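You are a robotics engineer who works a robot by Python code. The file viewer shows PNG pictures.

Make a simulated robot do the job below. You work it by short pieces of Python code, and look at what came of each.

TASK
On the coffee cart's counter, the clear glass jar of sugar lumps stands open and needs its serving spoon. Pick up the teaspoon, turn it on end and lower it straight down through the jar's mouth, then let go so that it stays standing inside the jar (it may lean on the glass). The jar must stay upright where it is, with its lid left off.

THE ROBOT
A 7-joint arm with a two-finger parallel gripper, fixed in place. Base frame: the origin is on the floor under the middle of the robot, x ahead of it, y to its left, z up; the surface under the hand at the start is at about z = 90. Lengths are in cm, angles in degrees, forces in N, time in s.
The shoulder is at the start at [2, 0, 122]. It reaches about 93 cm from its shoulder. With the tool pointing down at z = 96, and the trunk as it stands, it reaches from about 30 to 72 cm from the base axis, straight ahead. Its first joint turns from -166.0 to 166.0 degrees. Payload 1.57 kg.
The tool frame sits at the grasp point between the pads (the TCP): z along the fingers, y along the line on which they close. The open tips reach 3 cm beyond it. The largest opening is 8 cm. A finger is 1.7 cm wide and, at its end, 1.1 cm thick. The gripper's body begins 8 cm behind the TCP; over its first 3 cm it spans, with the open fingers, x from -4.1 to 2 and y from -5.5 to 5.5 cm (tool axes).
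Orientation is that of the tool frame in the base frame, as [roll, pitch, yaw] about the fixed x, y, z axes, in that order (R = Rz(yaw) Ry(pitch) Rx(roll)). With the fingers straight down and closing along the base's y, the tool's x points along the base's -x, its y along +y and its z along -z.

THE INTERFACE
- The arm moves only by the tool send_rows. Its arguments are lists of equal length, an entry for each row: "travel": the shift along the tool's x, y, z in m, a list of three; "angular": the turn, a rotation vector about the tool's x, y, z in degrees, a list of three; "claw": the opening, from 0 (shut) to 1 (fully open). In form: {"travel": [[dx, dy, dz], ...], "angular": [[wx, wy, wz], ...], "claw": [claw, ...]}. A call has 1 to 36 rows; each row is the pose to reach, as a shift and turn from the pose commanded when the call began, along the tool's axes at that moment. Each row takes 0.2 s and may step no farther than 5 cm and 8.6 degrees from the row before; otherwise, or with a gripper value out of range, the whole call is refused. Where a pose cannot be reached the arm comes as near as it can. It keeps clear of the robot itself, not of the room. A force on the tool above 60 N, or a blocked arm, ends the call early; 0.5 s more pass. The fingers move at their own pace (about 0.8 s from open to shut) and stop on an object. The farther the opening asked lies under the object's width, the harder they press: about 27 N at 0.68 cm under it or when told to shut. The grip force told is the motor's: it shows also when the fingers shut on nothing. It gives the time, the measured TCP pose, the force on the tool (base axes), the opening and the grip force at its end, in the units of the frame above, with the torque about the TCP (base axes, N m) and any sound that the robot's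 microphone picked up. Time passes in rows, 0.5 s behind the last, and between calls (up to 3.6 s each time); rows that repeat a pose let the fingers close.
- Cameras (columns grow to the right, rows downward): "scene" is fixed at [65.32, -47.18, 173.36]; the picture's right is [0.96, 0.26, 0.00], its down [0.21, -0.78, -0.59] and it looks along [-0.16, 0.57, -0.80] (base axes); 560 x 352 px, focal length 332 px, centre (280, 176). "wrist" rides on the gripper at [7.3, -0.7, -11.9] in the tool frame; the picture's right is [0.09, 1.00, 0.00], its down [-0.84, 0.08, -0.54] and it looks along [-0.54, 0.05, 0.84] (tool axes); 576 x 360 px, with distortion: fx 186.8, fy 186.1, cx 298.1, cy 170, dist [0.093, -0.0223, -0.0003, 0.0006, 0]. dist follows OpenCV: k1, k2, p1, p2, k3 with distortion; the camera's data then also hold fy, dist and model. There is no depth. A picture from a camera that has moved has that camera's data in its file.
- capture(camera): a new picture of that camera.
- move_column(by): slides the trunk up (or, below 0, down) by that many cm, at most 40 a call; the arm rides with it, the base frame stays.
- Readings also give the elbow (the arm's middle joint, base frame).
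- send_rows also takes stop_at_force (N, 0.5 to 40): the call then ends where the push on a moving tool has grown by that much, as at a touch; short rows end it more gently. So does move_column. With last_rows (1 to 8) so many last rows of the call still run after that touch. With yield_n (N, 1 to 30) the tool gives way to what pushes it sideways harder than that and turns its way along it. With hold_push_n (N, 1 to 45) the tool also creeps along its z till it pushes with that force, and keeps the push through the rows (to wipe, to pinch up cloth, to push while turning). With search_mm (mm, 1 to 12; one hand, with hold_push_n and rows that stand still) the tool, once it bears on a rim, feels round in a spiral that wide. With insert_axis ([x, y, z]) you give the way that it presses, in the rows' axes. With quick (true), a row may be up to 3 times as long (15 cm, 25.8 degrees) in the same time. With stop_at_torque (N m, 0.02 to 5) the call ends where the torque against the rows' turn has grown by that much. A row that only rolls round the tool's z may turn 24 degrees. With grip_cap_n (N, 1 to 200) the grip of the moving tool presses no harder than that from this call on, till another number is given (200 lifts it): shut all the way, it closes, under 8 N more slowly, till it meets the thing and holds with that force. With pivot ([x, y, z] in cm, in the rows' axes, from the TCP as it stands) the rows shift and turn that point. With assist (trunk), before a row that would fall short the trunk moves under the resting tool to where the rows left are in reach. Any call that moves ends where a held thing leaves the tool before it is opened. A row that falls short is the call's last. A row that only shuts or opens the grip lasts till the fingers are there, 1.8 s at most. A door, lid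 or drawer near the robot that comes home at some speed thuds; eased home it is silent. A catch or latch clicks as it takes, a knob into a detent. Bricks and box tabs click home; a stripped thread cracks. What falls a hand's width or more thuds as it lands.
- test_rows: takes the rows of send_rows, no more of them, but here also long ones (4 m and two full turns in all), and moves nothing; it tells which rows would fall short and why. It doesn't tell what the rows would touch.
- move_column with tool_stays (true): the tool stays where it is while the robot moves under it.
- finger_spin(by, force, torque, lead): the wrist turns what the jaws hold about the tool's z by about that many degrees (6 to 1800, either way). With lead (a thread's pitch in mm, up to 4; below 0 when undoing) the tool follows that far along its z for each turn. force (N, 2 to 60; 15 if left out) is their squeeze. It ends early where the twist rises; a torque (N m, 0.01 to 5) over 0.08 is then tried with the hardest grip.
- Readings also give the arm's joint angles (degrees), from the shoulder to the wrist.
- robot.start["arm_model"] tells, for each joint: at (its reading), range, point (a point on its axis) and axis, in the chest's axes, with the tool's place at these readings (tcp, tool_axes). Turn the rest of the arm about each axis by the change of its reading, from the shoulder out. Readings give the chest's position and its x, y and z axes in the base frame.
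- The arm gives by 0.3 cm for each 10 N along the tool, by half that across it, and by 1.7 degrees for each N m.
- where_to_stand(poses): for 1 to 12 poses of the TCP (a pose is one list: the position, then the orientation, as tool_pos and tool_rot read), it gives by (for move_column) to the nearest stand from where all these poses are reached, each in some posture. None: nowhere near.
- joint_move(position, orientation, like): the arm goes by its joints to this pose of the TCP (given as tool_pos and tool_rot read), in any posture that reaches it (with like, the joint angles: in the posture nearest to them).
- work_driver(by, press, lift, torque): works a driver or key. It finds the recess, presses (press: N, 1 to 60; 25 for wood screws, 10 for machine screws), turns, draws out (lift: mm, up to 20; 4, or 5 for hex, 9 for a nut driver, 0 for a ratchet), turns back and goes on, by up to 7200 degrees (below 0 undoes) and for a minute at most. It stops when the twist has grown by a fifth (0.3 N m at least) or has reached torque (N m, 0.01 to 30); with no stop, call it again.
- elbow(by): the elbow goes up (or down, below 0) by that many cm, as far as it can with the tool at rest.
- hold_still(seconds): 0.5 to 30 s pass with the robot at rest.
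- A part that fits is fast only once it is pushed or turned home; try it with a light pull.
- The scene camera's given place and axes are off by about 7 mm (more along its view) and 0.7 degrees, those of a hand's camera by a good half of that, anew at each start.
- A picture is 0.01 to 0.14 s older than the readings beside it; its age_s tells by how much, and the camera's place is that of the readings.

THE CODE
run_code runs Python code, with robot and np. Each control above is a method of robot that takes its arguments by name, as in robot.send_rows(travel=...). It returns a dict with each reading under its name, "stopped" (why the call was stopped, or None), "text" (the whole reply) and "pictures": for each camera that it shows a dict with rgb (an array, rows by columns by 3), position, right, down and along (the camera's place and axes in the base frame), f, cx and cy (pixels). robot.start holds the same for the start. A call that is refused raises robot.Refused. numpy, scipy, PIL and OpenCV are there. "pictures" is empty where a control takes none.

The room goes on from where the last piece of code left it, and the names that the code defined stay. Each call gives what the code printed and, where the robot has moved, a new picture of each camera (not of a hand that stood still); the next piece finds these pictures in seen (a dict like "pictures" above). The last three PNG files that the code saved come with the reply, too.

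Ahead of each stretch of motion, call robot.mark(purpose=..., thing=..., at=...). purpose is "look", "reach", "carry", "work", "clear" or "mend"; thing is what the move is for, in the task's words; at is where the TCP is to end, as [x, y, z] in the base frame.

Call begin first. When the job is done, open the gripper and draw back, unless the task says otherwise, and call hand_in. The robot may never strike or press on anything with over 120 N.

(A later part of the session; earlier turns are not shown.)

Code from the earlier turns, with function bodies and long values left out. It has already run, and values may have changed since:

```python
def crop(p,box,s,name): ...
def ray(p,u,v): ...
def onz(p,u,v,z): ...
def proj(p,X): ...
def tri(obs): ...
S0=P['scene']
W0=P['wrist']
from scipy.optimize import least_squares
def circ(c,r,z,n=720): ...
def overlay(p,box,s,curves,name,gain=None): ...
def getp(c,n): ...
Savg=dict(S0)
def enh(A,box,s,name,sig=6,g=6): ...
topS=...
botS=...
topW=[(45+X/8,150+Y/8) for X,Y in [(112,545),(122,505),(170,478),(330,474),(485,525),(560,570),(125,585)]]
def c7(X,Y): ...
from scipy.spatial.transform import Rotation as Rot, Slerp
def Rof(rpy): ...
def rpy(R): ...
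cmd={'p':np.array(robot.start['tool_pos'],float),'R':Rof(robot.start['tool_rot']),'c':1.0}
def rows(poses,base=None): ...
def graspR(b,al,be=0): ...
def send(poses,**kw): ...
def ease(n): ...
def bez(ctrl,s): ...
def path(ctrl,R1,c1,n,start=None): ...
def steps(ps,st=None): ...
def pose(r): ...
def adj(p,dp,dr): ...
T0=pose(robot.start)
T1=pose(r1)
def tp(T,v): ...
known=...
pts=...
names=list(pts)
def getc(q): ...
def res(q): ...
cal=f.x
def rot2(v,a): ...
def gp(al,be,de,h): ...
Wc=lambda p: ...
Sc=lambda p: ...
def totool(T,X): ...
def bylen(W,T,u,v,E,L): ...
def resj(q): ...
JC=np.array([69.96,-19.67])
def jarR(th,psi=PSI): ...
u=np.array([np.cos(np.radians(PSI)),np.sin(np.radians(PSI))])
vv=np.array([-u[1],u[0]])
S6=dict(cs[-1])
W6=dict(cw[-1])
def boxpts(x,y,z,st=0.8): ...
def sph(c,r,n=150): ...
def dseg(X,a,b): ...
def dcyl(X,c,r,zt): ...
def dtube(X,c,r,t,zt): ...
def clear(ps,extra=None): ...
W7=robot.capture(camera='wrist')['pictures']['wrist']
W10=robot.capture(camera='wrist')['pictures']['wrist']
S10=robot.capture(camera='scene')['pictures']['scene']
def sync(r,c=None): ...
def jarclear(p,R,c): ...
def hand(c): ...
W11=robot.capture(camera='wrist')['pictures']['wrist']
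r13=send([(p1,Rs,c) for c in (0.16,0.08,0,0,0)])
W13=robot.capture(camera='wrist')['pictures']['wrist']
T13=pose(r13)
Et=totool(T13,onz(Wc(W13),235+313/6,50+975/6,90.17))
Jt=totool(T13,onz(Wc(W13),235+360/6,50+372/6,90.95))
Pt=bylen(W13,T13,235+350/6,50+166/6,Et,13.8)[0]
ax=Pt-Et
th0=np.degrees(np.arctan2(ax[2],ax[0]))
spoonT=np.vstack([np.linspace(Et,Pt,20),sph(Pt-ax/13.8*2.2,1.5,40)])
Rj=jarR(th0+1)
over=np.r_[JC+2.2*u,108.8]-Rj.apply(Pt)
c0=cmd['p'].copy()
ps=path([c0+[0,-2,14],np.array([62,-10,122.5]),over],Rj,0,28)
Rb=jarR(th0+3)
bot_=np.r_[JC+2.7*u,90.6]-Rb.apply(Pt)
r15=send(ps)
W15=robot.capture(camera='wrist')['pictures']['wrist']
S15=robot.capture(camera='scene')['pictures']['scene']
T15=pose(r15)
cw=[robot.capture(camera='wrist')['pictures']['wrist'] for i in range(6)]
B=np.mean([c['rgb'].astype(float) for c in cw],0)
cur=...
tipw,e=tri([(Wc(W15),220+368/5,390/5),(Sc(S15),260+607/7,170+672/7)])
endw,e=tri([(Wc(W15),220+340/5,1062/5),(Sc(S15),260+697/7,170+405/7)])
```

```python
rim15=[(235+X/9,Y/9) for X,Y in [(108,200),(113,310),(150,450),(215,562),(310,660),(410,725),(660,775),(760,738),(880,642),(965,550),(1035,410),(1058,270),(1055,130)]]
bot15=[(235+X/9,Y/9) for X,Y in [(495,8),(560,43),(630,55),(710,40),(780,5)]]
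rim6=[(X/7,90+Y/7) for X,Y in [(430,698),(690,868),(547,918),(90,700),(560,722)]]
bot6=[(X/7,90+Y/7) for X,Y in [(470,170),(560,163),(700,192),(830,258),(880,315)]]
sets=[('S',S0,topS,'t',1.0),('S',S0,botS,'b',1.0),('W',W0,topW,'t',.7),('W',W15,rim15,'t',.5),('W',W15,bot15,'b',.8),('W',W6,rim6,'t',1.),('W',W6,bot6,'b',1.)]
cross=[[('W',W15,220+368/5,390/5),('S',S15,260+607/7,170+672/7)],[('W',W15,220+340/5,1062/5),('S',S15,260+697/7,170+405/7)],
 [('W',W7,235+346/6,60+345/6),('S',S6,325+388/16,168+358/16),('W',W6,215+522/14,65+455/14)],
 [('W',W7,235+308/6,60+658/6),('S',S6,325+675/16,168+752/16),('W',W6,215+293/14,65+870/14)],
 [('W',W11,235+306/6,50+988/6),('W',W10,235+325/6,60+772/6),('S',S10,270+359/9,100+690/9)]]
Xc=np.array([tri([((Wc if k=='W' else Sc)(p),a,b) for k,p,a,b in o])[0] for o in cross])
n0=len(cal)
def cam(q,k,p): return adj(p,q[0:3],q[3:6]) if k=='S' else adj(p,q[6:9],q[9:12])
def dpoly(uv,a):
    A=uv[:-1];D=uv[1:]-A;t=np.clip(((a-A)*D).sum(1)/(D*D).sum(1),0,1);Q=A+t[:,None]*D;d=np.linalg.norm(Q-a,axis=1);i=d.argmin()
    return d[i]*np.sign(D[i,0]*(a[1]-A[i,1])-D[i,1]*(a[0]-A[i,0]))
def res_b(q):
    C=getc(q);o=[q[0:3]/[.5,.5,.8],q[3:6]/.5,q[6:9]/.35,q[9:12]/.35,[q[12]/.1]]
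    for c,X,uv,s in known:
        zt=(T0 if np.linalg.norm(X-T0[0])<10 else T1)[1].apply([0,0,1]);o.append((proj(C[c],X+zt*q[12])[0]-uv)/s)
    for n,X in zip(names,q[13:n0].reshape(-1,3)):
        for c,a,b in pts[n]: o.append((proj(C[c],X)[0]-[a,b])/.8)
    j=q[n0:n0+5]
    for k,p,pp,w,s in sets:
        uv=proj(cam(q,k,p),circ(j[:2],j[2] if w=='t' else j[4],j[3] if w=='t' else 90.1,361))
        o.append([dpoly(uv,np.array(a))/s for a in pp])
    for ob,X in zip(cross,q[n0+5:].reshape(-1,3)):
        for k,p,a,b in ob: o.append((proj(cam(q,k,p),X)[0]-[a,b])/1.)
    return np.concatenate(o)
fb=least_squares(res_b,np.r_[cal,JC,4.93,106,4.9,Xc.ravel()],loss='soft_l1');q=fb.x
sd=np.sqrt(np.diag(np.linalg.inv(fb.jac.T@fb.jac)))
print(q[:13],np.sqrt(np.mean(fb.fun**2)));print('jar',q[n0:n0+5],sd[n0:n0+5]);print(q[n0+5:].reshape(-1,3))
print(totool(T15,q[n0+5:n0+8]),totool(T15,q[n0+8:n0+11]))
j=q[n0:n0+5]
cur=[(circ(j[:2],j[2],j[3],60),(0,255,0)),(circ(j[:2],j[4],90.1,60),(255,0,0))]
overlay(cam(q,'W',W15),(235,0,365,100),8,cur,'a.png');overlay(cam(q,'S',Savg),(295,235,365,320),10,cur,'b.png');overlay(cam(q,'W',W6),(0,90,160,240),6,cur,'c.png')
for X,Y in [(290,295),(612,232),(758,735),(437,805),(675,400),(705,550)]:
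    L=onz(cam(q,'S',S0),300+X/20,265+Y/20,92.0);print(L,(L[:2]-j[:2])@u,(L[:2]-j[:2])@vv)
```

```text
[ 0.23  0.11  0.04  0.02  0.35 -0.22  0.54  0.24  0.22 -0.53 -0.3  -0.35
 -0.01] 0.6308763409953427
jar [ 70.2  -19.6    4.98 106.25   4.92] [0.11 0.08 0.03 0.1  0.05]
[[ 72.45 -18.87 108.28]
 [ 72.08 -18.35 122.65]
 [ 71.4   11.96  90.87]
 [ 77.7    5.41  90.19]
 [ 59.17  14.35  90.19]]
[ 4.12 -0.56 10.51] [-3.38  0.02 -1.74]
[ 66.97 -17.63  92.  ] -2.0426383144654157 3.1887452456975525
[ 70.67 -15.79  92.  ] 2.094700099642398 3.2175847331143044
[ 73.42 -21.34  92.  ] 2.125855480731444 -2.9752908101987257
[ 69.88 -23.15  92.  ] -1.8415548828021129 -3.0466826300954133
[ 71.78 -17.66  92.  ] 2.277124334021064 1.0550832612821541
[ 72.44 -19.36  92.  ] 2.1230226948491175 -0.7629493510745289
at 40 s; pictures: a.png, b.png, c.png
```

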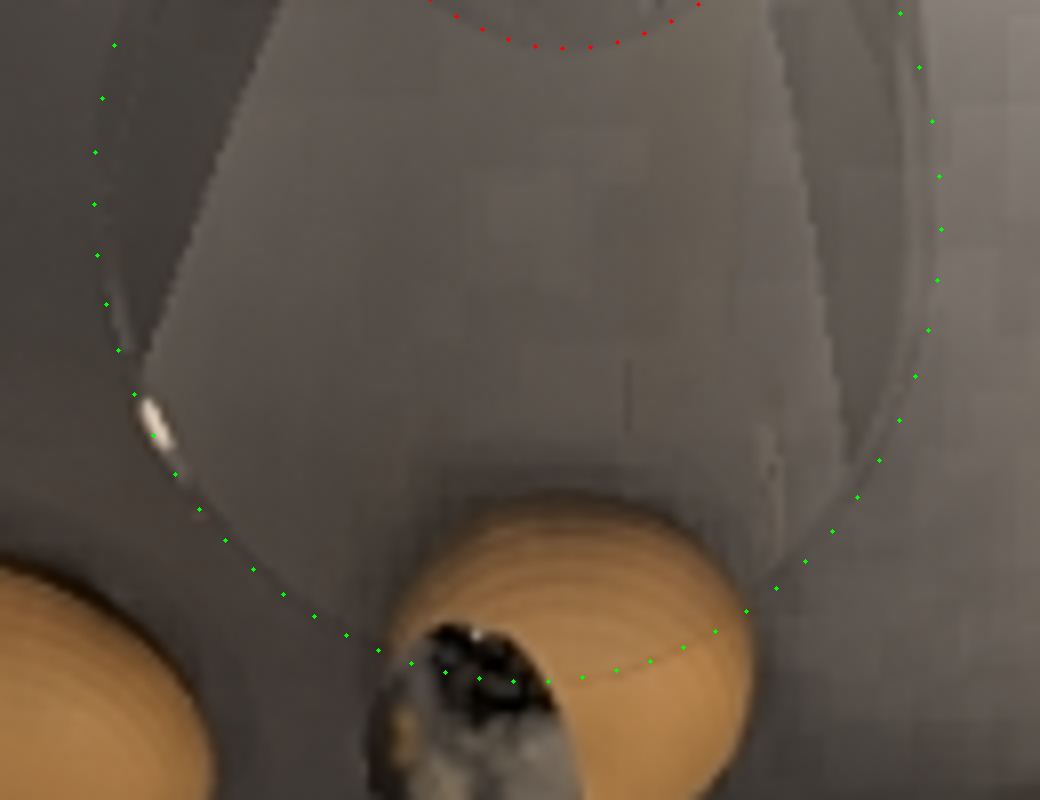

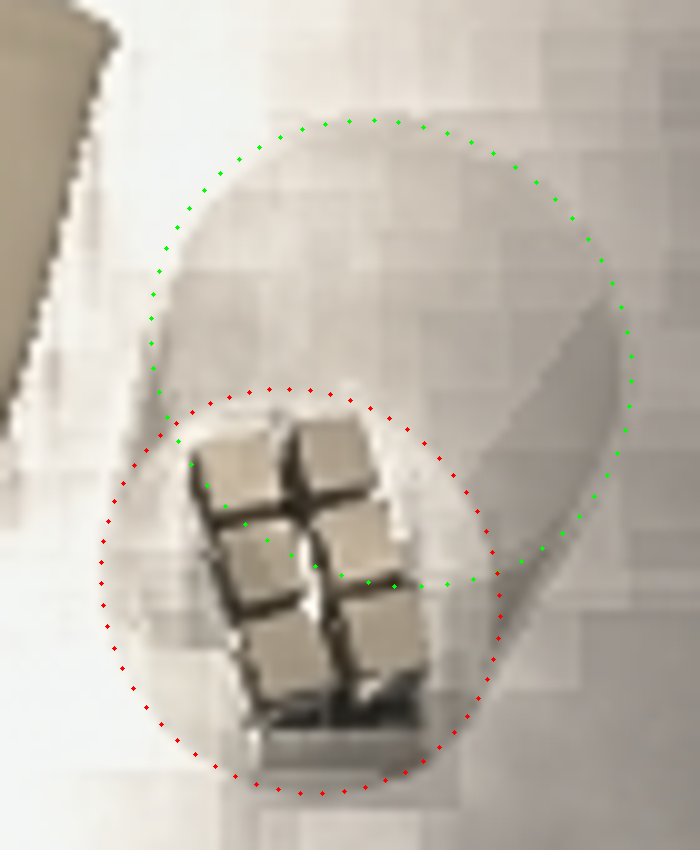

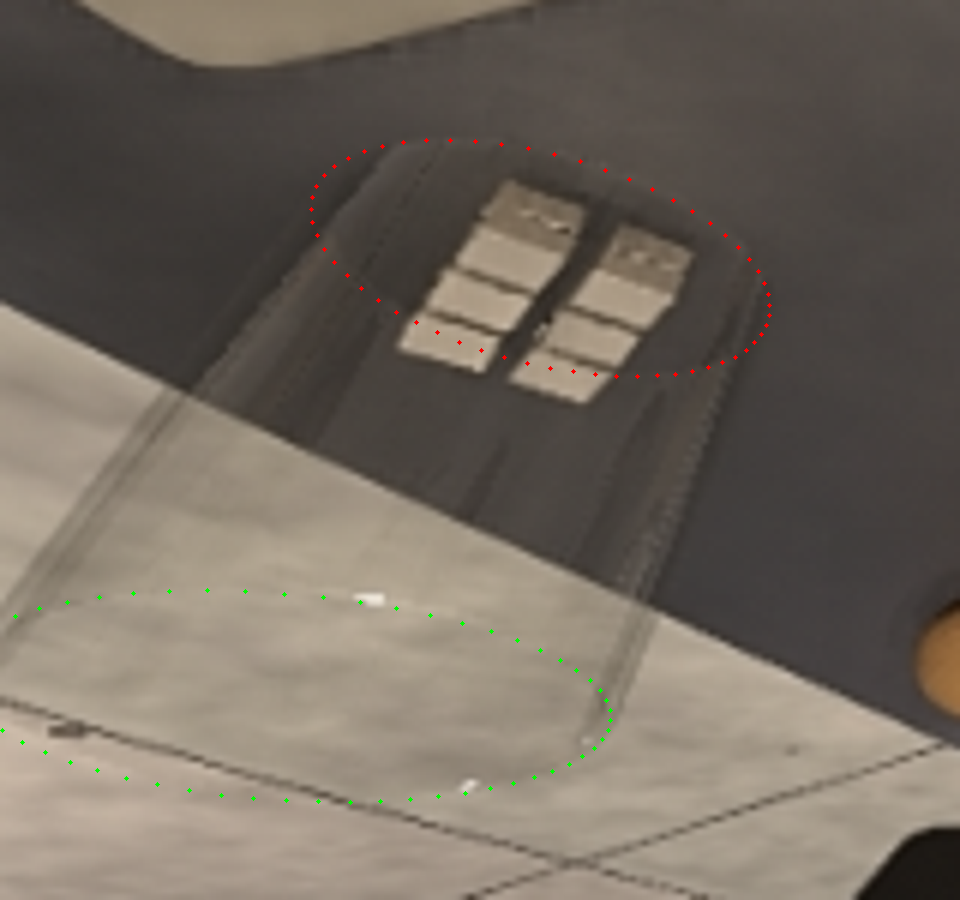

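```python
cal=q[:n0].copy();JC=j[:2].copy()
for a,b in [((563,262),(290,295)),((790,352),(612,232)),((683,472),(758,735)),((463,405),(437,805))]:
    X,e=tri([(Wc(W6),a[0]/7,90+a[1]/7),(Sc(S0),300+b[0]/20,265+b[1]/20)]);print(X,e)
    if a[0] in (563,790):
        bb={563:(597,210),790:(810,297)}[a[0]];o,d=ray(Wc(W6),bb[0]/7,90+bb[1]/7);t=((X[:2]-o[:2])@d[:2])/(d[:2]@d[:2]);print(' foot',o+t*d)
Pt=np.array([4.15,-.55,10.2]);Et=np.array([-3.38,0.02,-1.74])
def jc2(p,R,c):
    X=p+R.apply(hand(c));d=dtube(X,JC,4.73,.23,106.25);lo=X[:,2]<104
    far=((X[:,:2]-JC)@u>0);return round(d[far].min(),2),round(d[~far].min(),2)
for th in (60,61.5,63):
  for e in (2.6,2.8,3.0):
    R=jarR(th);o=[]
    for zt in (90.7,91.2,91.7):
        p=np.r_[JC+e*u-0.55*vv,zt]-R.apply(Pt);o.append((jc2(p,R,.07),jc2(p,R,.15)))
    print(th,e,'end',((p+R.apply(Et))[:2]-JC)@u,np.array(o).reshape(3,4).tolist())
```

```text
[ 67.03 -17.71  92.29] [0.07, 0.07]
 foot [ 67.11 -17.67  90.17]
[ 70.78 -15.91  92.48] [0.15, 0.15]
 foot [ 70.83 -15.88  90.27]
[ 73.46 -21.46  92.5 ] [0.1, 0.1]
[ 69.86 -23.27  92.43] [0.01, 0.01]
60 2.6 end 3.1511712904968086 [[0.88, 0.43, 0.74, 0.23], [0.88, 0.62, 0.74, 0.42], [0.88, 0.9, 0.74, 0.78]]
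60 2.8 end 3.3511712904968105 [[0.69, 0.58, 0.56, 0.37], [0.69, 0.77, 0.56, 0.56], [0.69, 1.01, 0.56, 0.86]]
60 3.0 end 3.5511712904968142 [[0.51, 0.72, 0.38, 0.52], [0.51, 0.91, 0.38, 0.69], [0.51, 1.12, 0.38, 0.95]]
61.5 2.6 end 3.5202172608448676 [[0.66, 0.77, 0.53, 0.56], [0.66, 0.95, 0.53, 0.74], [0.66, 1.22, 0.53, 1.06]]
61.5 2.8 end 3.72021726084487 [[0.48, 0.91, 0.35, 0.69], [0.48, 1.09, 0.35, 0.86], [0.48, 1.32, 0.35, 1.15]]
61.5 3.0 end 3.9202172608448738 [[0.29, 1.05, 0.17, 0.82], [0.29, 1.22, 0.17, 0.98], [0.29, 1.43, 0.17, 1.24]]
63 2.6 end 3.888632560248213 [[0.45, 1.1, 0.33, 0.88], [0.45, 1.26, 0.33, 1.04], [0.45, 1.51, 0.33, 1.33]]
63 2.8 end 4.088632560248215 [[0.26, 1.23, 0.15, 0.99], [0.26, 1.38, 0.15, 1.15], [0.26, 1.62, 0.15, 1.42]]
63 3.0 end 4.288632560248219 [[0.08, 1.35, -0.04, 1.11], [0.08, 1.5, -0.04, 1.25], [0.08, 1.72, -0.04, 1.51]]
at 40 s; pictures: none, as the robot has not moved
```

```python
sync(r15,0)
Rb=Rot.from_rotvec(np.radians(1.5)*np.r_[u,0])*jarR(61)
axw=Rb.apply(Et-Pt);print('lean u,v',np.degrees(axw[:2]@u/axw[2]),np.degrees(axw[:2]@vv/axw[2]))
mid=np.r_[JC+2.5*u-0.15*vv,93.4]-Rb.apply(Pt)
ps=path([mid],Rb,0,16)
print(mid,steps(ps),[jc2(p,R,.07) if ((p+R.apply(hand(.07)))[:,:2]-JC).dot(u).max()>0 else None for p,R,c in ps[4::2]])
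print([np.round([((p+R.apply(Pt))[:2]-JC)@u,((p+R.apply(Pt))[:2]-JC)@vv,(p+R.apply(Pt))[2]],2).tolist() for p,R,c in ps[::3]])
tr=robot.test_rows(**rows(ps))['text'];print(tr);assert 'every row' in tr
robot.mark(purpose='carry',thing='teaspoon',at=mid.round(1).tolist())
r16=send(ps)
W16=robot.capture(camera='wrist')['pictures']['wrist'];S16=robot.capture(camera='scene')['pictures']['scene']
T16=pose(r16)
cur=[(circ(JC,4.97,106.25,60),(0,255,0)),(circ(JC,4.92,90.1,60),(255,0,0))]
overlay(Wc(W16),(150,20,440,260),4,cur,'a.png');crop(S16,(280,215,380,325),9,'b.png');crop(W16,(235,30,355,150),8,'c.png')
```

```text
lean u,v 3.238846032375711 0.8160611111995014
[ 71.22 -18.98 104.34] (np.float64(1.4694002046993055), np.float64(0.3280843727829365)) [(np.float64(7.19), np.float64(9.05)), (np.float64(4.68), np.float64(6.74)), (np.float64(2.23), np.float64(4.36)), (np.float64(0.9), np.float64(2.68)), (np.float64(0.81), np.float64(2.37)), (np.float64(0.76), np.float64(2.2))]
[[2.16, -0.32, 108.38], [2.2, -0.29, 106.31], [2.29, -0.25, 102.44], [2.39, -0.2, 98.07], [2.47, -0.16, 94.67], [2.5, -0.15, 93.4]]
every row is in reach
t: 43.9
tool_pos: [71.06, -18.97, 104.35]
tool_rot: [178.2, 29.2, -154.6]
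ft_force: [0.7, 0.7, -1.1]
torque: [0.01, -0.01, 0.01]
gripper_width: 0.54
gripper_force: 26.8
joint angles: [33.5, 61.9, 24.2, 58.9, 3.0, 43.5, -52.7]
elbow: [30.55, -17.17, 136.31]
joints allow a turn about the tool's z of: [250.0, -140.0]
trunk travel left (down, up): [-40.0, 8.0]
chest position: [-0.05, 0.06, 122.0]
chest axes: [[1.0, 0.0, 0.0], [0.0, 1.0, 0.0], [0.0, 0.0, 1.0]]
at 44 s; pictures: scene, wrist, a.png, b.png, c.png
```

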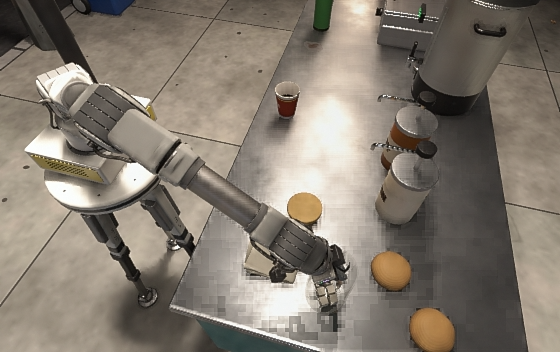

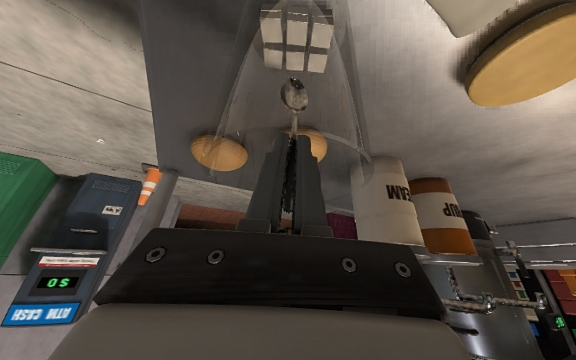

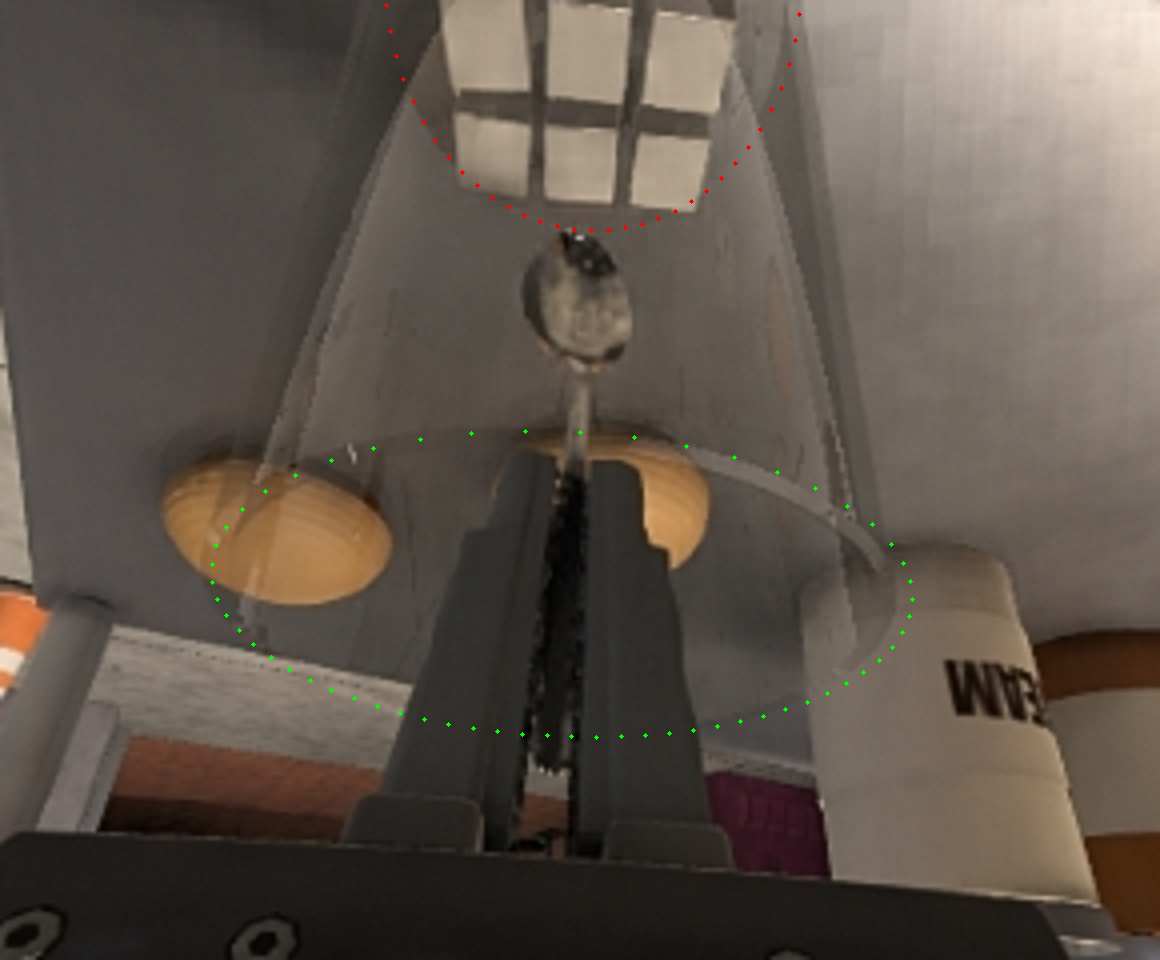

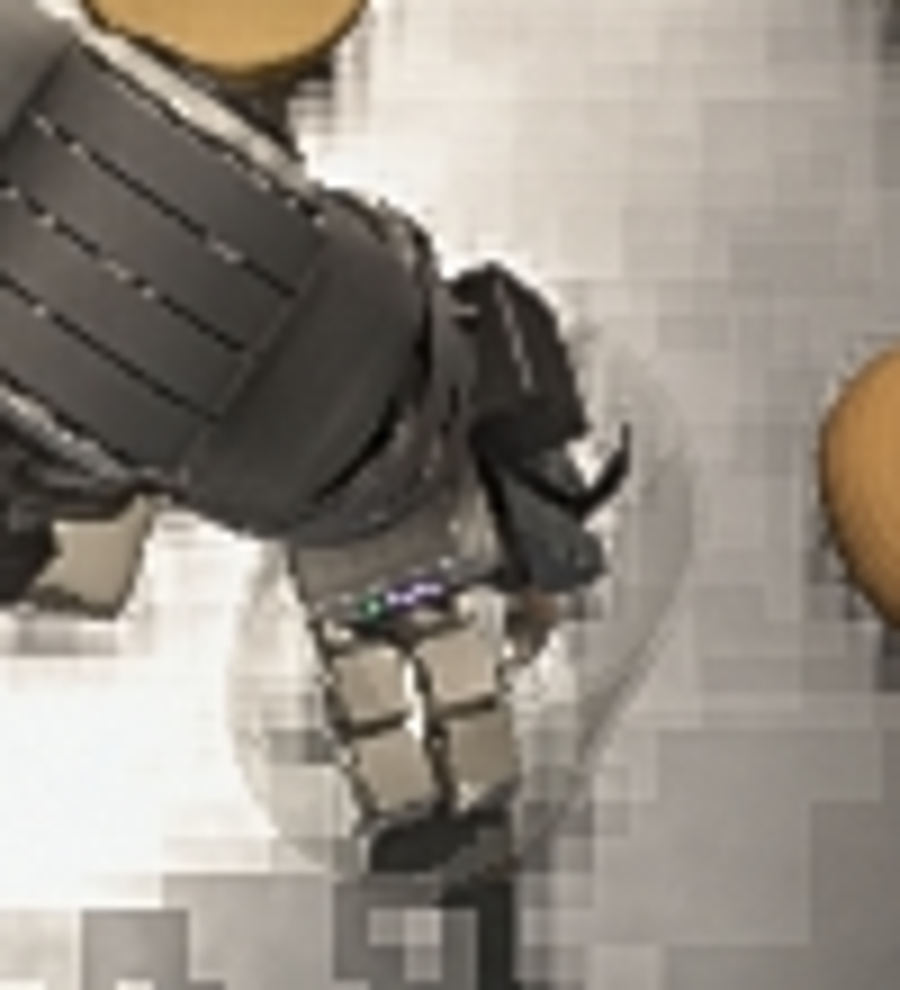

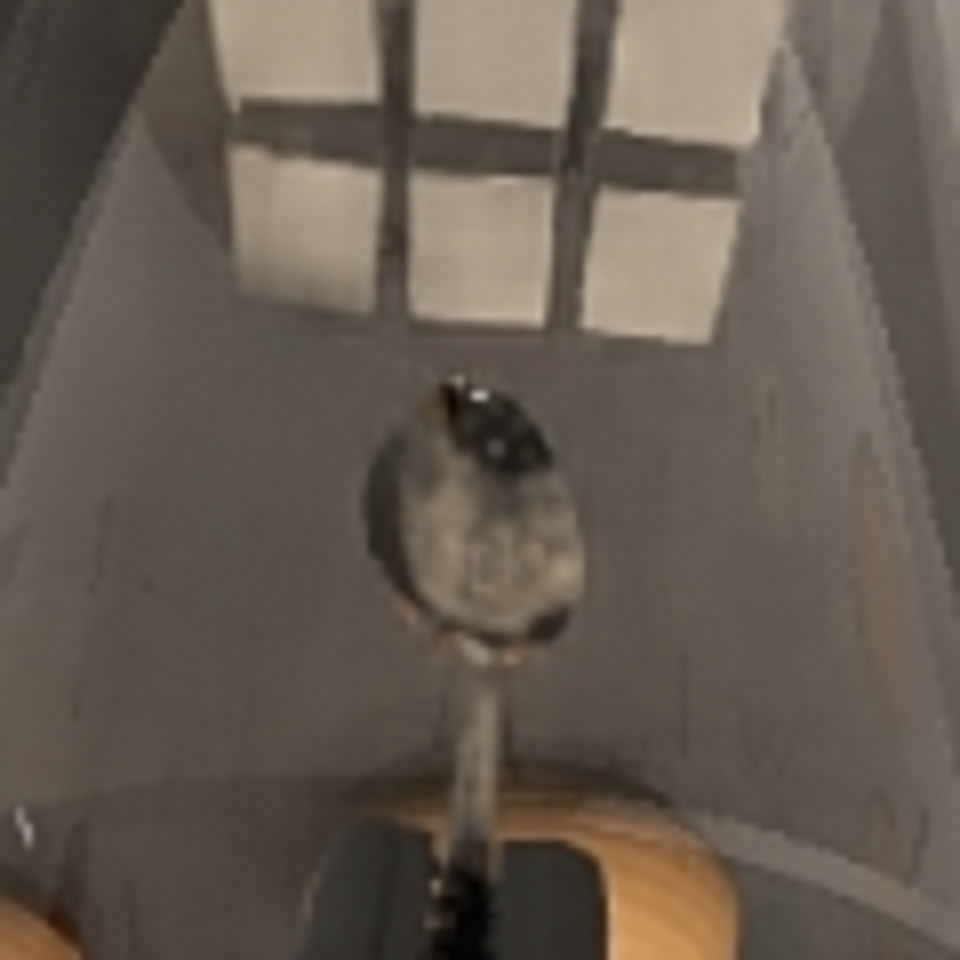

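```python
def uvz(X): return np.round([(X[:2]-JC)@u,(X[:2]-JC)@vv,X[2]],2)
for a,b in [((243,295),(758,735)),((712,345),(612,232))]:
    X,e=tri([(Wc(W16),235+a[0]/8,30+a[1]/8),(Sc(S0),300+b[0]/20,265+b[1]/20)]);print('lump corner',uvz(X),e)
for a in [(410,320),(545,328)]: print('mid lump',uvz(onz(Wc(W16),235+a[0]/8,30+a[1]/8,92.35)))
X,e=tri([(Wc(W16),235+465/8,30+382/8),(Sc(S16),280+515/9,215+662/9)]);print('tip',uvz(X),e,'model',uvz(tp(T16,Pt)))
X,e=tri([(Wc(W16),150+552/4,20+770/4),(Sc(S16),280+626/9,215+425/9)]);print('end',uvz(X),e,'model',uvz(tp(T16,Et)))
for dz in (0,2.6,2.9):
    for du in (0.2,0.35):
        print(dz,du,jc2(T16[0]+np.r_[du*u,-dz],T16[1],.07),jc2(T16[0]+np.r_[du*u,-dz],T16[1],.16))
```

```text
lump corner [ 1.98 -3.13 92.86] [0.07, 0.07]
lump corner [ 1.83  2.86 93.2 ] [0.02, 0.02]
mid lump [ 2.49 -0.99 92.35]
mid lump [ 2.41  0.79 92.35]
tip [ 2.59 -0.26 93.26] [0.04, 0.04] model [ 2.41 -0.05 93.41]
end [  3.24   0.19 107.52] [0.25, 0.25] model [  3.15   0.13 107.52]
0 0.2 (np.float64(0.66), np.float64(2.14)) (np.float64(0.49), np.float64(1.83))
0 0.35 (np.float64(0.52), np.float64(2.21)) (np.float64(0.36), np.float64(1.89))
2.6 0.2 (np.float64(0.66), np.float64(0.65)) (np.float64(0.49), np.float64(0.44))
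2.6 0.35 (np.float64(0.52), np.float64(0.75)) (np.float64(0.36), np.float64(0.54))
2.9 0.2 (np.float64(0.66), np.float64(0.53)) (np.float64(0.49), np.float64(0.32))
2.9 0.35 (np.float64(0.52), np.float64(0.64)) (np.float64(0.36), np.float64(0.43))
at 44 s; pictures: none, as the robot has not moved
```

```python
cw=[robot.capture(camera='wrist')['pictures']['wrist'] for i in range(6)]
B=np.mean([c['rgb'].astype(float) for c in cw],0);W16['rgb']=B.round().astype(np.uint8)
enh(B,(230,0,370,100),8,'a.png',2.5,8);crop(W16,(230,0,370,100),8,'b.png');enh(B,(190,100,390,220),6,'c.png',2.5,8)
```

```text
at 44 s; pictures: a.png, b.png, c.png
```

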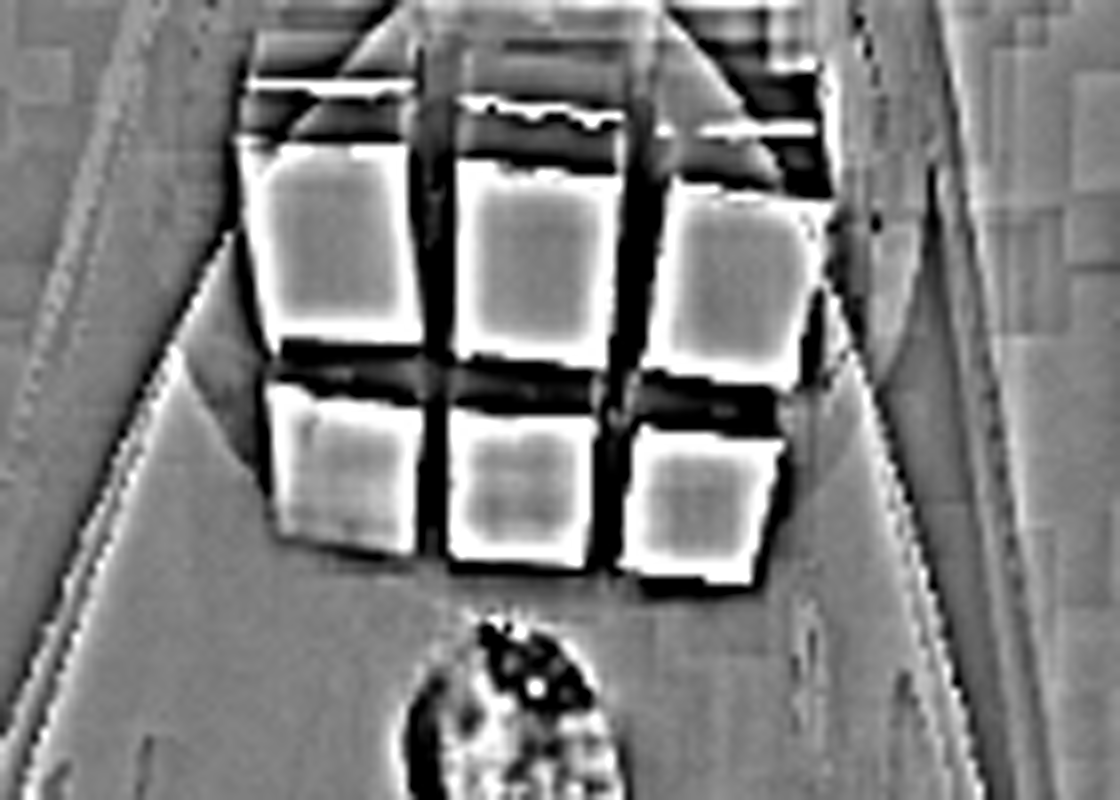

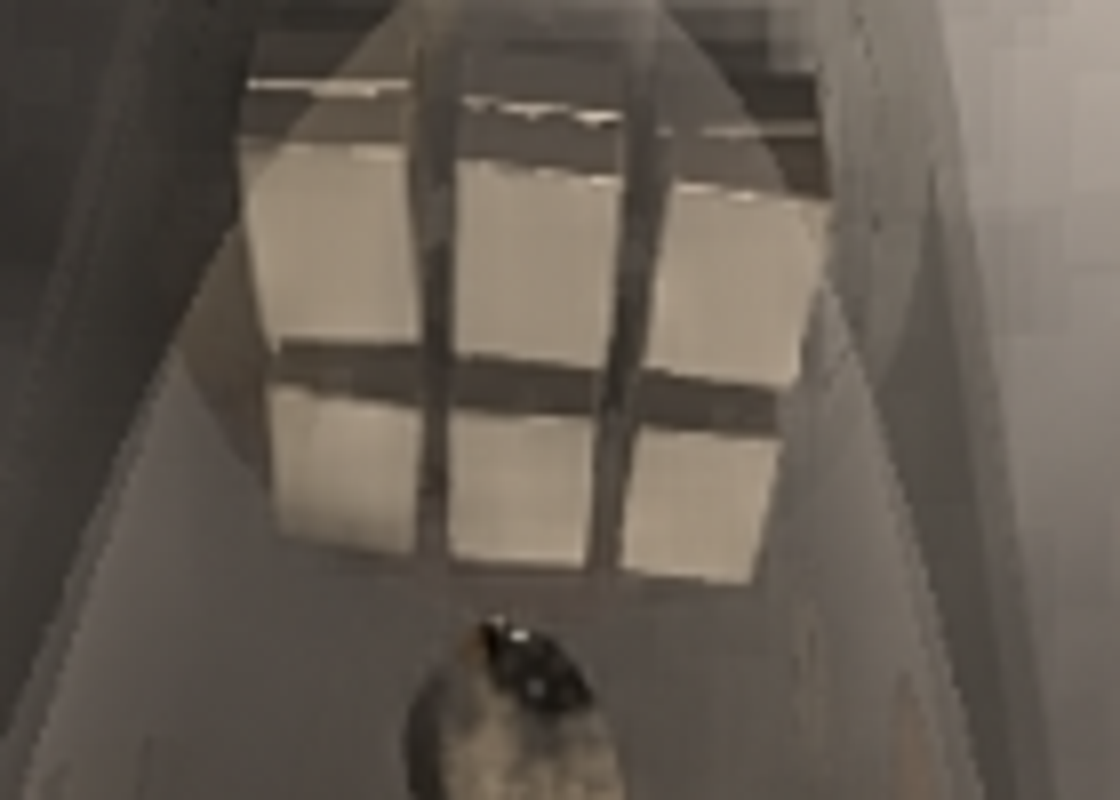

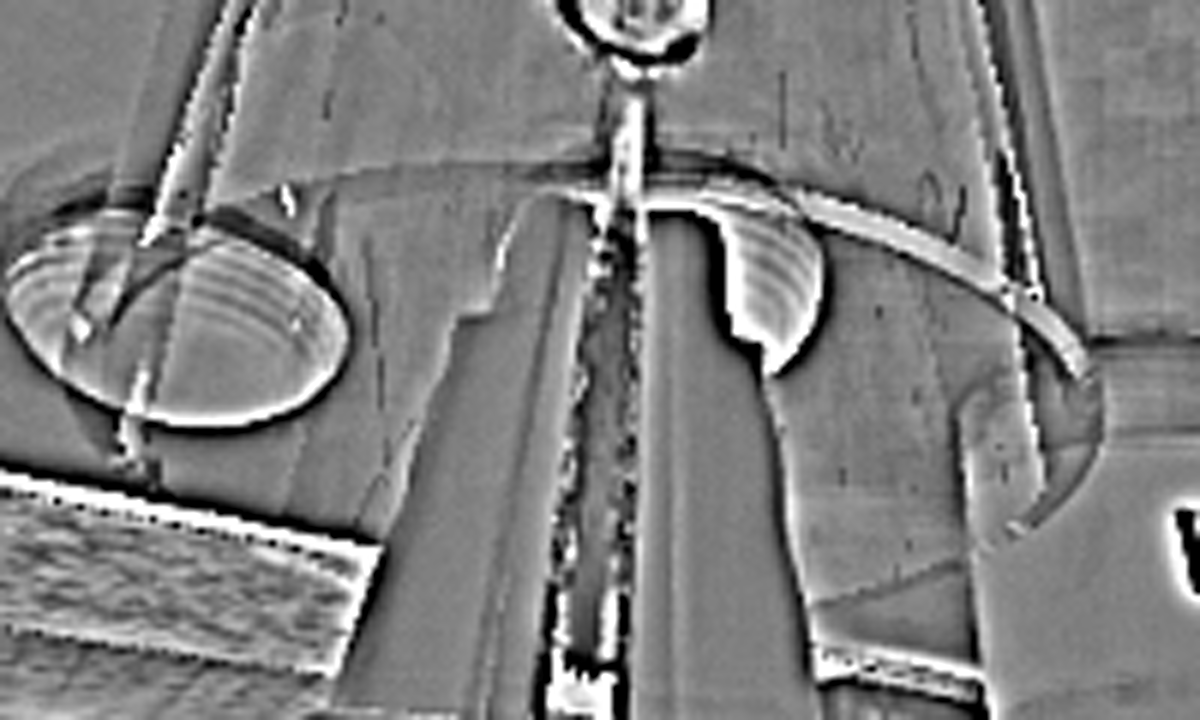

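```python
rim16=[(190+X/6,100+Y/6) for X,Y in [(230,200),(330,175),(450,162),(800,193),(950,248),(1060,325),(1103,410),(1070,490),(1010,535),(900,578),(820,605),(62,370)]]
bot16=[(230+X/8,Y/8) for X,Y in [(185,380),(255,470),(800,495),(860,420),(915,290)]]
sets2=sets+[('W',W16,rim16,'t',.6),('W',W16,bot16,'b',.8)]
lc=[((238,140),(437,805),(463,405)),((833,203),(290,295),(563,262)),((752,585),(612,232),(790,352)),((278,537),(758,735),(683,472))]
cross2=cross+[[('W',W16,230+a[0]/8,a[1]/8),('S',S0,300+b[0]/20,265+b[1]/20),('W',W6,c[0]/7,90+c[1]/7)] for a,b,c in lc]
cross2+=[[('W',W16,235+465/8,30+382/8),('S',S16,280+515/9,215+662/9)],[('W',W16,150+552/4,20+770/4),('S',S16,280+626/9,215+425/9)]]
sets,cross,sets_old,cross_old=sets2,cross2,sets,cross
Xc=np.array([tri([((Wc if k=='W' else Sc)(p),a,b) for k,p,a,b in o])[0] for o in cross])
fb=least_squares(res_b,np.r_[q[:n0+5],Xc.ravel()],loss='soft_l1');q2=fb.x
print(q2[:13],np.sqrt(np.mean(fb.fun**2)),'jar',q2[n0:n0+5]);cal=q2[:n0].copy();JC=q2[n0:n0+2].copy()
for X in q2[n0+5:].reshape(-1,3)[5:]: print(uvz(X))
XX=q2[n0+5:].reshape(-1,3);zl=XX[5:9,2].mean()
for a in [(450,560),(585,568)]: print('mid lump',uvz(onz(Wc(W16),230+a[0]/8,a[1]/8,zl)))
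o,d=ray(Wc(W16),230+255/8,30/8);X=XX[5];t=((X[:2]-o[:2])@d[:2])/(d[:2]@d[:2]);print('foot',o+t*d)
print('tip tool',totool(T16,XX[9]),totool(T15,XX[0]),'end',totool(T16,XX[10]),totool(T15,XX[1]),'finger corner',uvz(tp(T16,[-.85,0,3])))
print('inner rim',[np.linalg.norm(onz(Wc(W16),190+X/6,100+Y/6,q2[n0+3])[:2]-JC).round(2) for X,Y in [(820,228),(930,272),(1050,355),(120,315),(180,265)]])
```

```text
[ 0.38  0.28 -0.08  0.05  0.28 -0.35  0.57  0.33  0.24 -0.31 -0.37 -0.71
 -0.01] 0.8270550980227247 jar [ 70.33 -19.72   4.95 106.2    4.8 ]
[-1.95 -3.17 92.59]
[-2.    3.05 92.48]
[ 2.17  3.09 92.6 ]
[ 2.15 -3.09 92.66]
[ 2.69 -0.13 93.06]
[  3.24   0.19 107.44]
mid lump [ 2.26 -0.88 92.58]
mid lump [ 2.18  0.88 92.58]
foot [ 69.98 -23.48  90.51]
tip tool [ 4.01 -0.81 10.67] [ 4.09 -0.62 10.74] end [-3.48 -0.1  -1.61] [-3.5   0.05 -1.67] finger corner [  3.19   0.43 102.15]
inner rim [np.float64(4.65), np.float64(4.64), np.float64(4.71), np.float64(4.67), np.float64(4.65)]
at 44 s; pictures: none, as the robot has not moved
```

```python
def jc2(p,R,c):
    X=p+R.apply(hand(c));d=dtube(X,JC,4.8,.17,106.2)
    far=((X[:,:2]-JC)@u>0);return round(float(d[far].min()),2),round(float(d[~far].min()),2)
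sh=np.r_[0.38*u-0.15*vv,0]
print([(jc2(T16[0]+sh-[0,0,d],T16[1],.07),jc2(T16[0]+sh-[0,0,d],T16[1],.16)) for d in (2.5,2.9,3.2)])
p0=cmd['p'].copy()
dz=np.r_[0.15,0.4,0.75,1.15,1.55,1.9,2.15,np.arange(2.3,3.25,0.11)]
ps=[(p0+sh*min(1,(i+1)/2)-[0,0,d],Rb,0) for i,d in enumerate(dz)]
robot.mark(purpose='carry',thing='teaspoon',at=(p0+sh-[0,0,2.8]).round(1).tolist())
r17=send(ps,stop_at_force=2.5)
T17=pose(r17);print('down',T16[0][2]-T17[0][2],jc2(*T17,.07),jc2(*T17,.16))
W17=robot.capture(camera='wrist')['pictures']['wrist'];S17=robot.capture(camera='scene')['pictures']['scene']
cur=[(circ(JC,4.95,106.2,60),(0,255,0)),(circ(JC,4.85,90.1,60),(255,0,0))]
overlay(Wc(W17),(150,20,440,260),4,cur,'a.png');crop(S17,(280,225,380,335),9,'b.png');crop(W17,(235,30,355,150),8,'c.png')
```

```text
[((0.68, 0.9), (0.51, 0.67)), ((0.68, 0.76), (0.51, 0.53)), ((0.68, 0.63), (0.51, 0.41))]
t: 47.5
tool_pos: [71.44, -18.94, 101.09]
tool_rot: [178.2, 29.2, -154.6]
ft_force: [-0.3, -1.0, 0.8]
torque: [0.0, 0.01, -0.03]
gripper_width: 0.54
gripper_force: 27.7
joint angles: [33.0, 65.4, 24.0, 57.4, 2.8, 41.6, -53.6]
elbow: [31.39, -17.38, 133.79]
joints allow a turn about the tool's z of: [250.0, -140.0]
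trunk travel left (down, up): [-40.0, 8.0]
chest position: [-0.05, 0.06, 122.0]
chest axes: [[1.0, 0.0, 0.0], [0.0, 1.0, 0.0], [0.0, 0.0, 1.0]]
down 3.259999999999991 (0.7, 0.59) (0.53, 0.36)
at 48 s; pictures: scene, wrist, a.png, b.png, c.png
```

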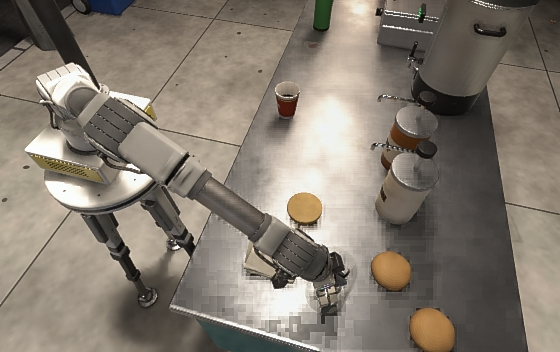

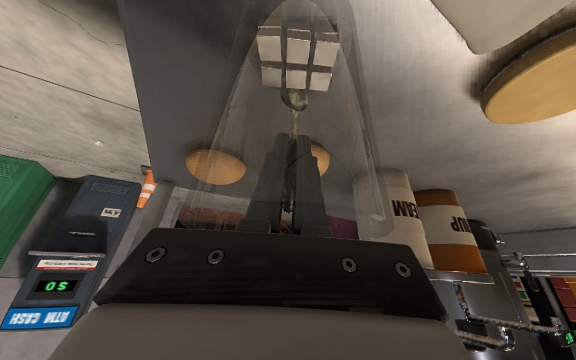

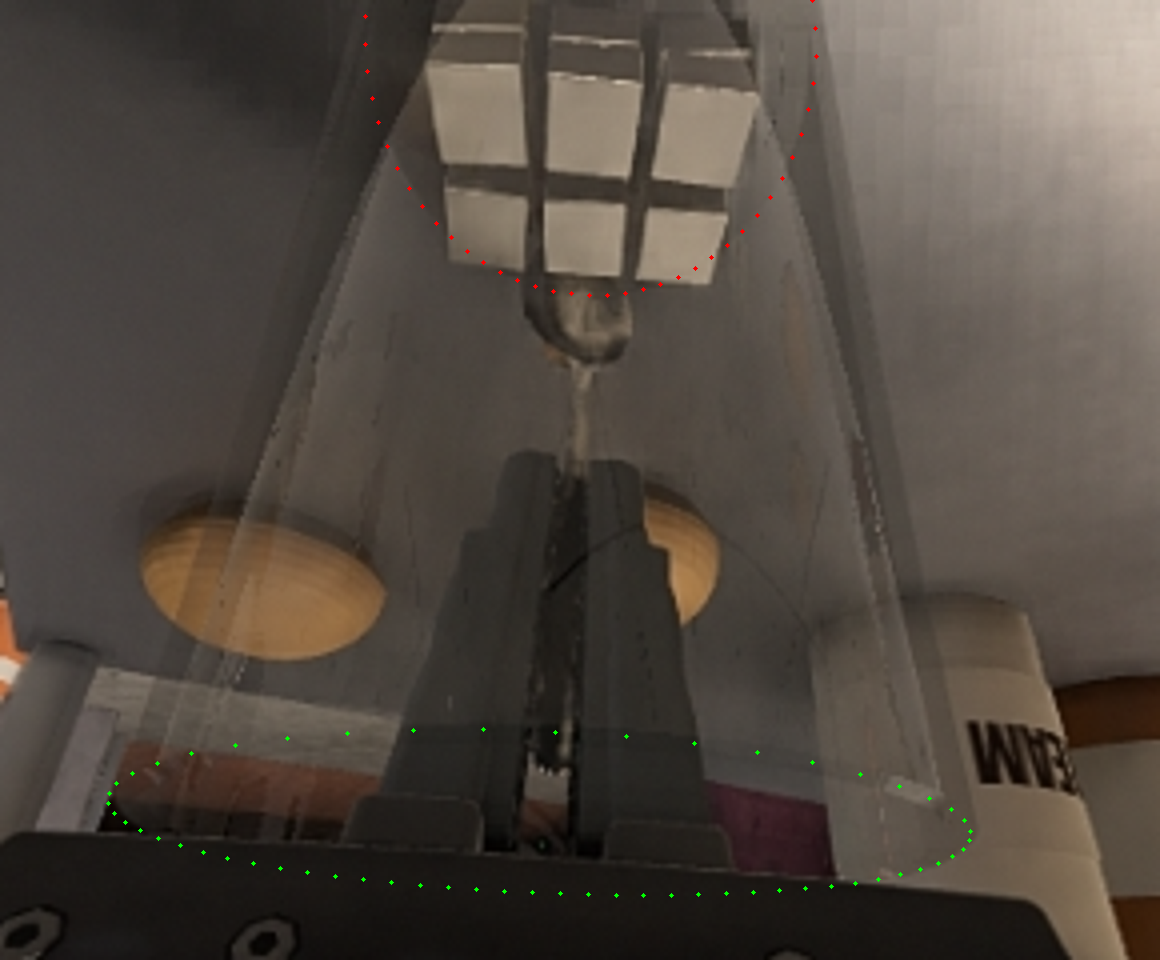

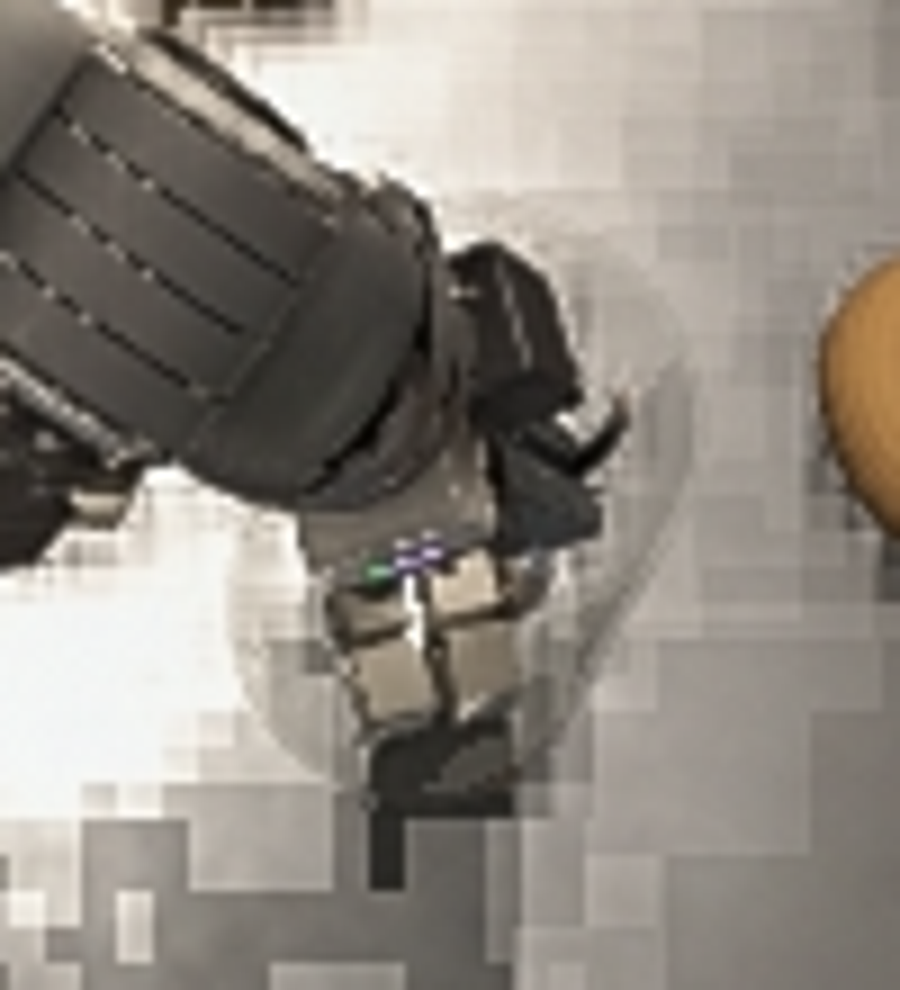

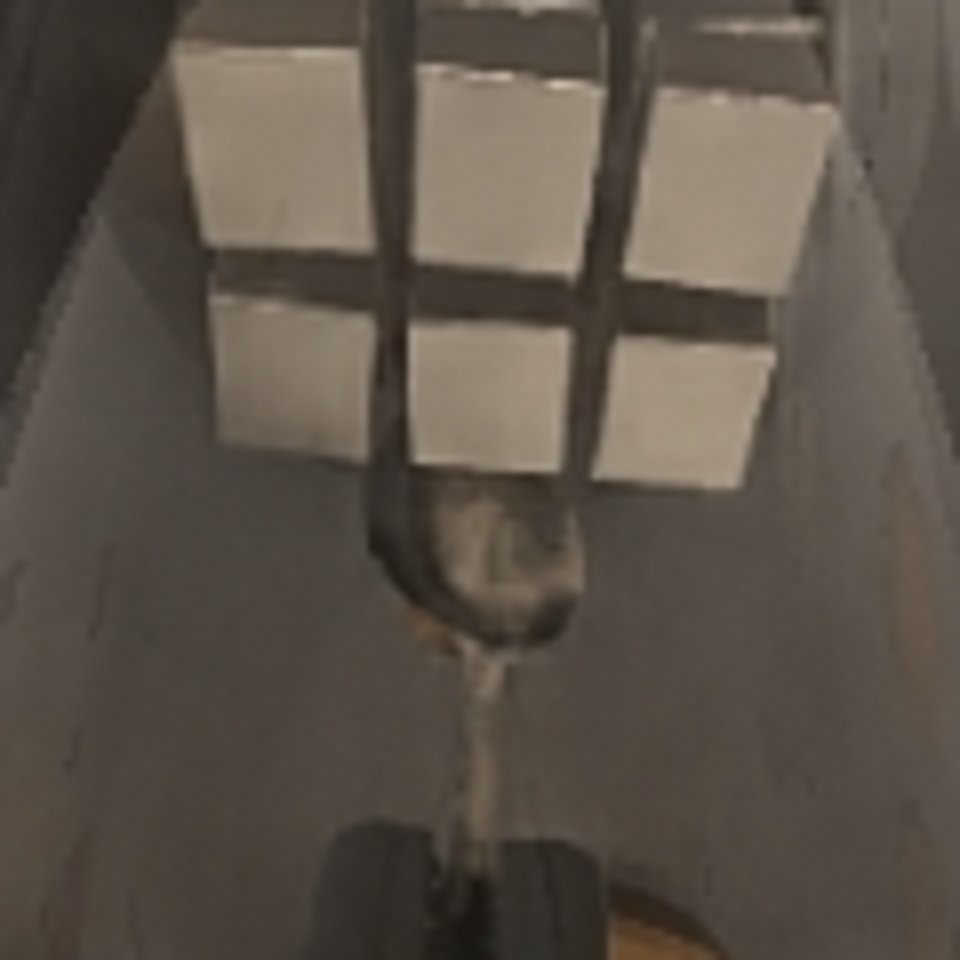

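```python
robot.mark(purpose='clear',thing='teaspoon',at=cmd['p'].round(1).tolist())
r18=send([(cmd['p'].copy(),Rb,c) for c in (0.06,0.10,0.13,0.16,0.16,0.16)])
W18=robot.capture(camera='wrist')['pictures']['wrist'];S18=robot.capture(camera='scene')['pictures']['scene']
crop(W18,(215,30,375,250),5,'a.png');crop(S18,(280,225,380,335),9,'b.png')
```

```text
t: 49.3
tool_pos: [71.43, -18.95, 101.06]
tool_rot: [178.2, 29.2, -154.6]
ft_force: [-0.1, 0.4, -0.1]
mean force: [0.03, -0.11, -0.24]
torque: [-0.01, 0.01, -0.01]
gripper_width: 1.23
gripper_force: 0.0
joint angles: [33.0, 65.5, 24.0, 57.4, 2.8, 41.6, -53.6]
elbow: [31.39, -17.38, 133.79]
joints allow a turn about the tool's z of: [250.0, -140.0]
trunk travel left (down, up): [-40.0, 8.0]
chest position: [-0.05, 0.06, 122.0]
chest axes: [[1.0, 0.0, 0.0], [0.0, 1.0, 0.0], [0.0, 0.0, 1.0]]
at 49 s; pictures: scene, wrist, a.png, b.png
```

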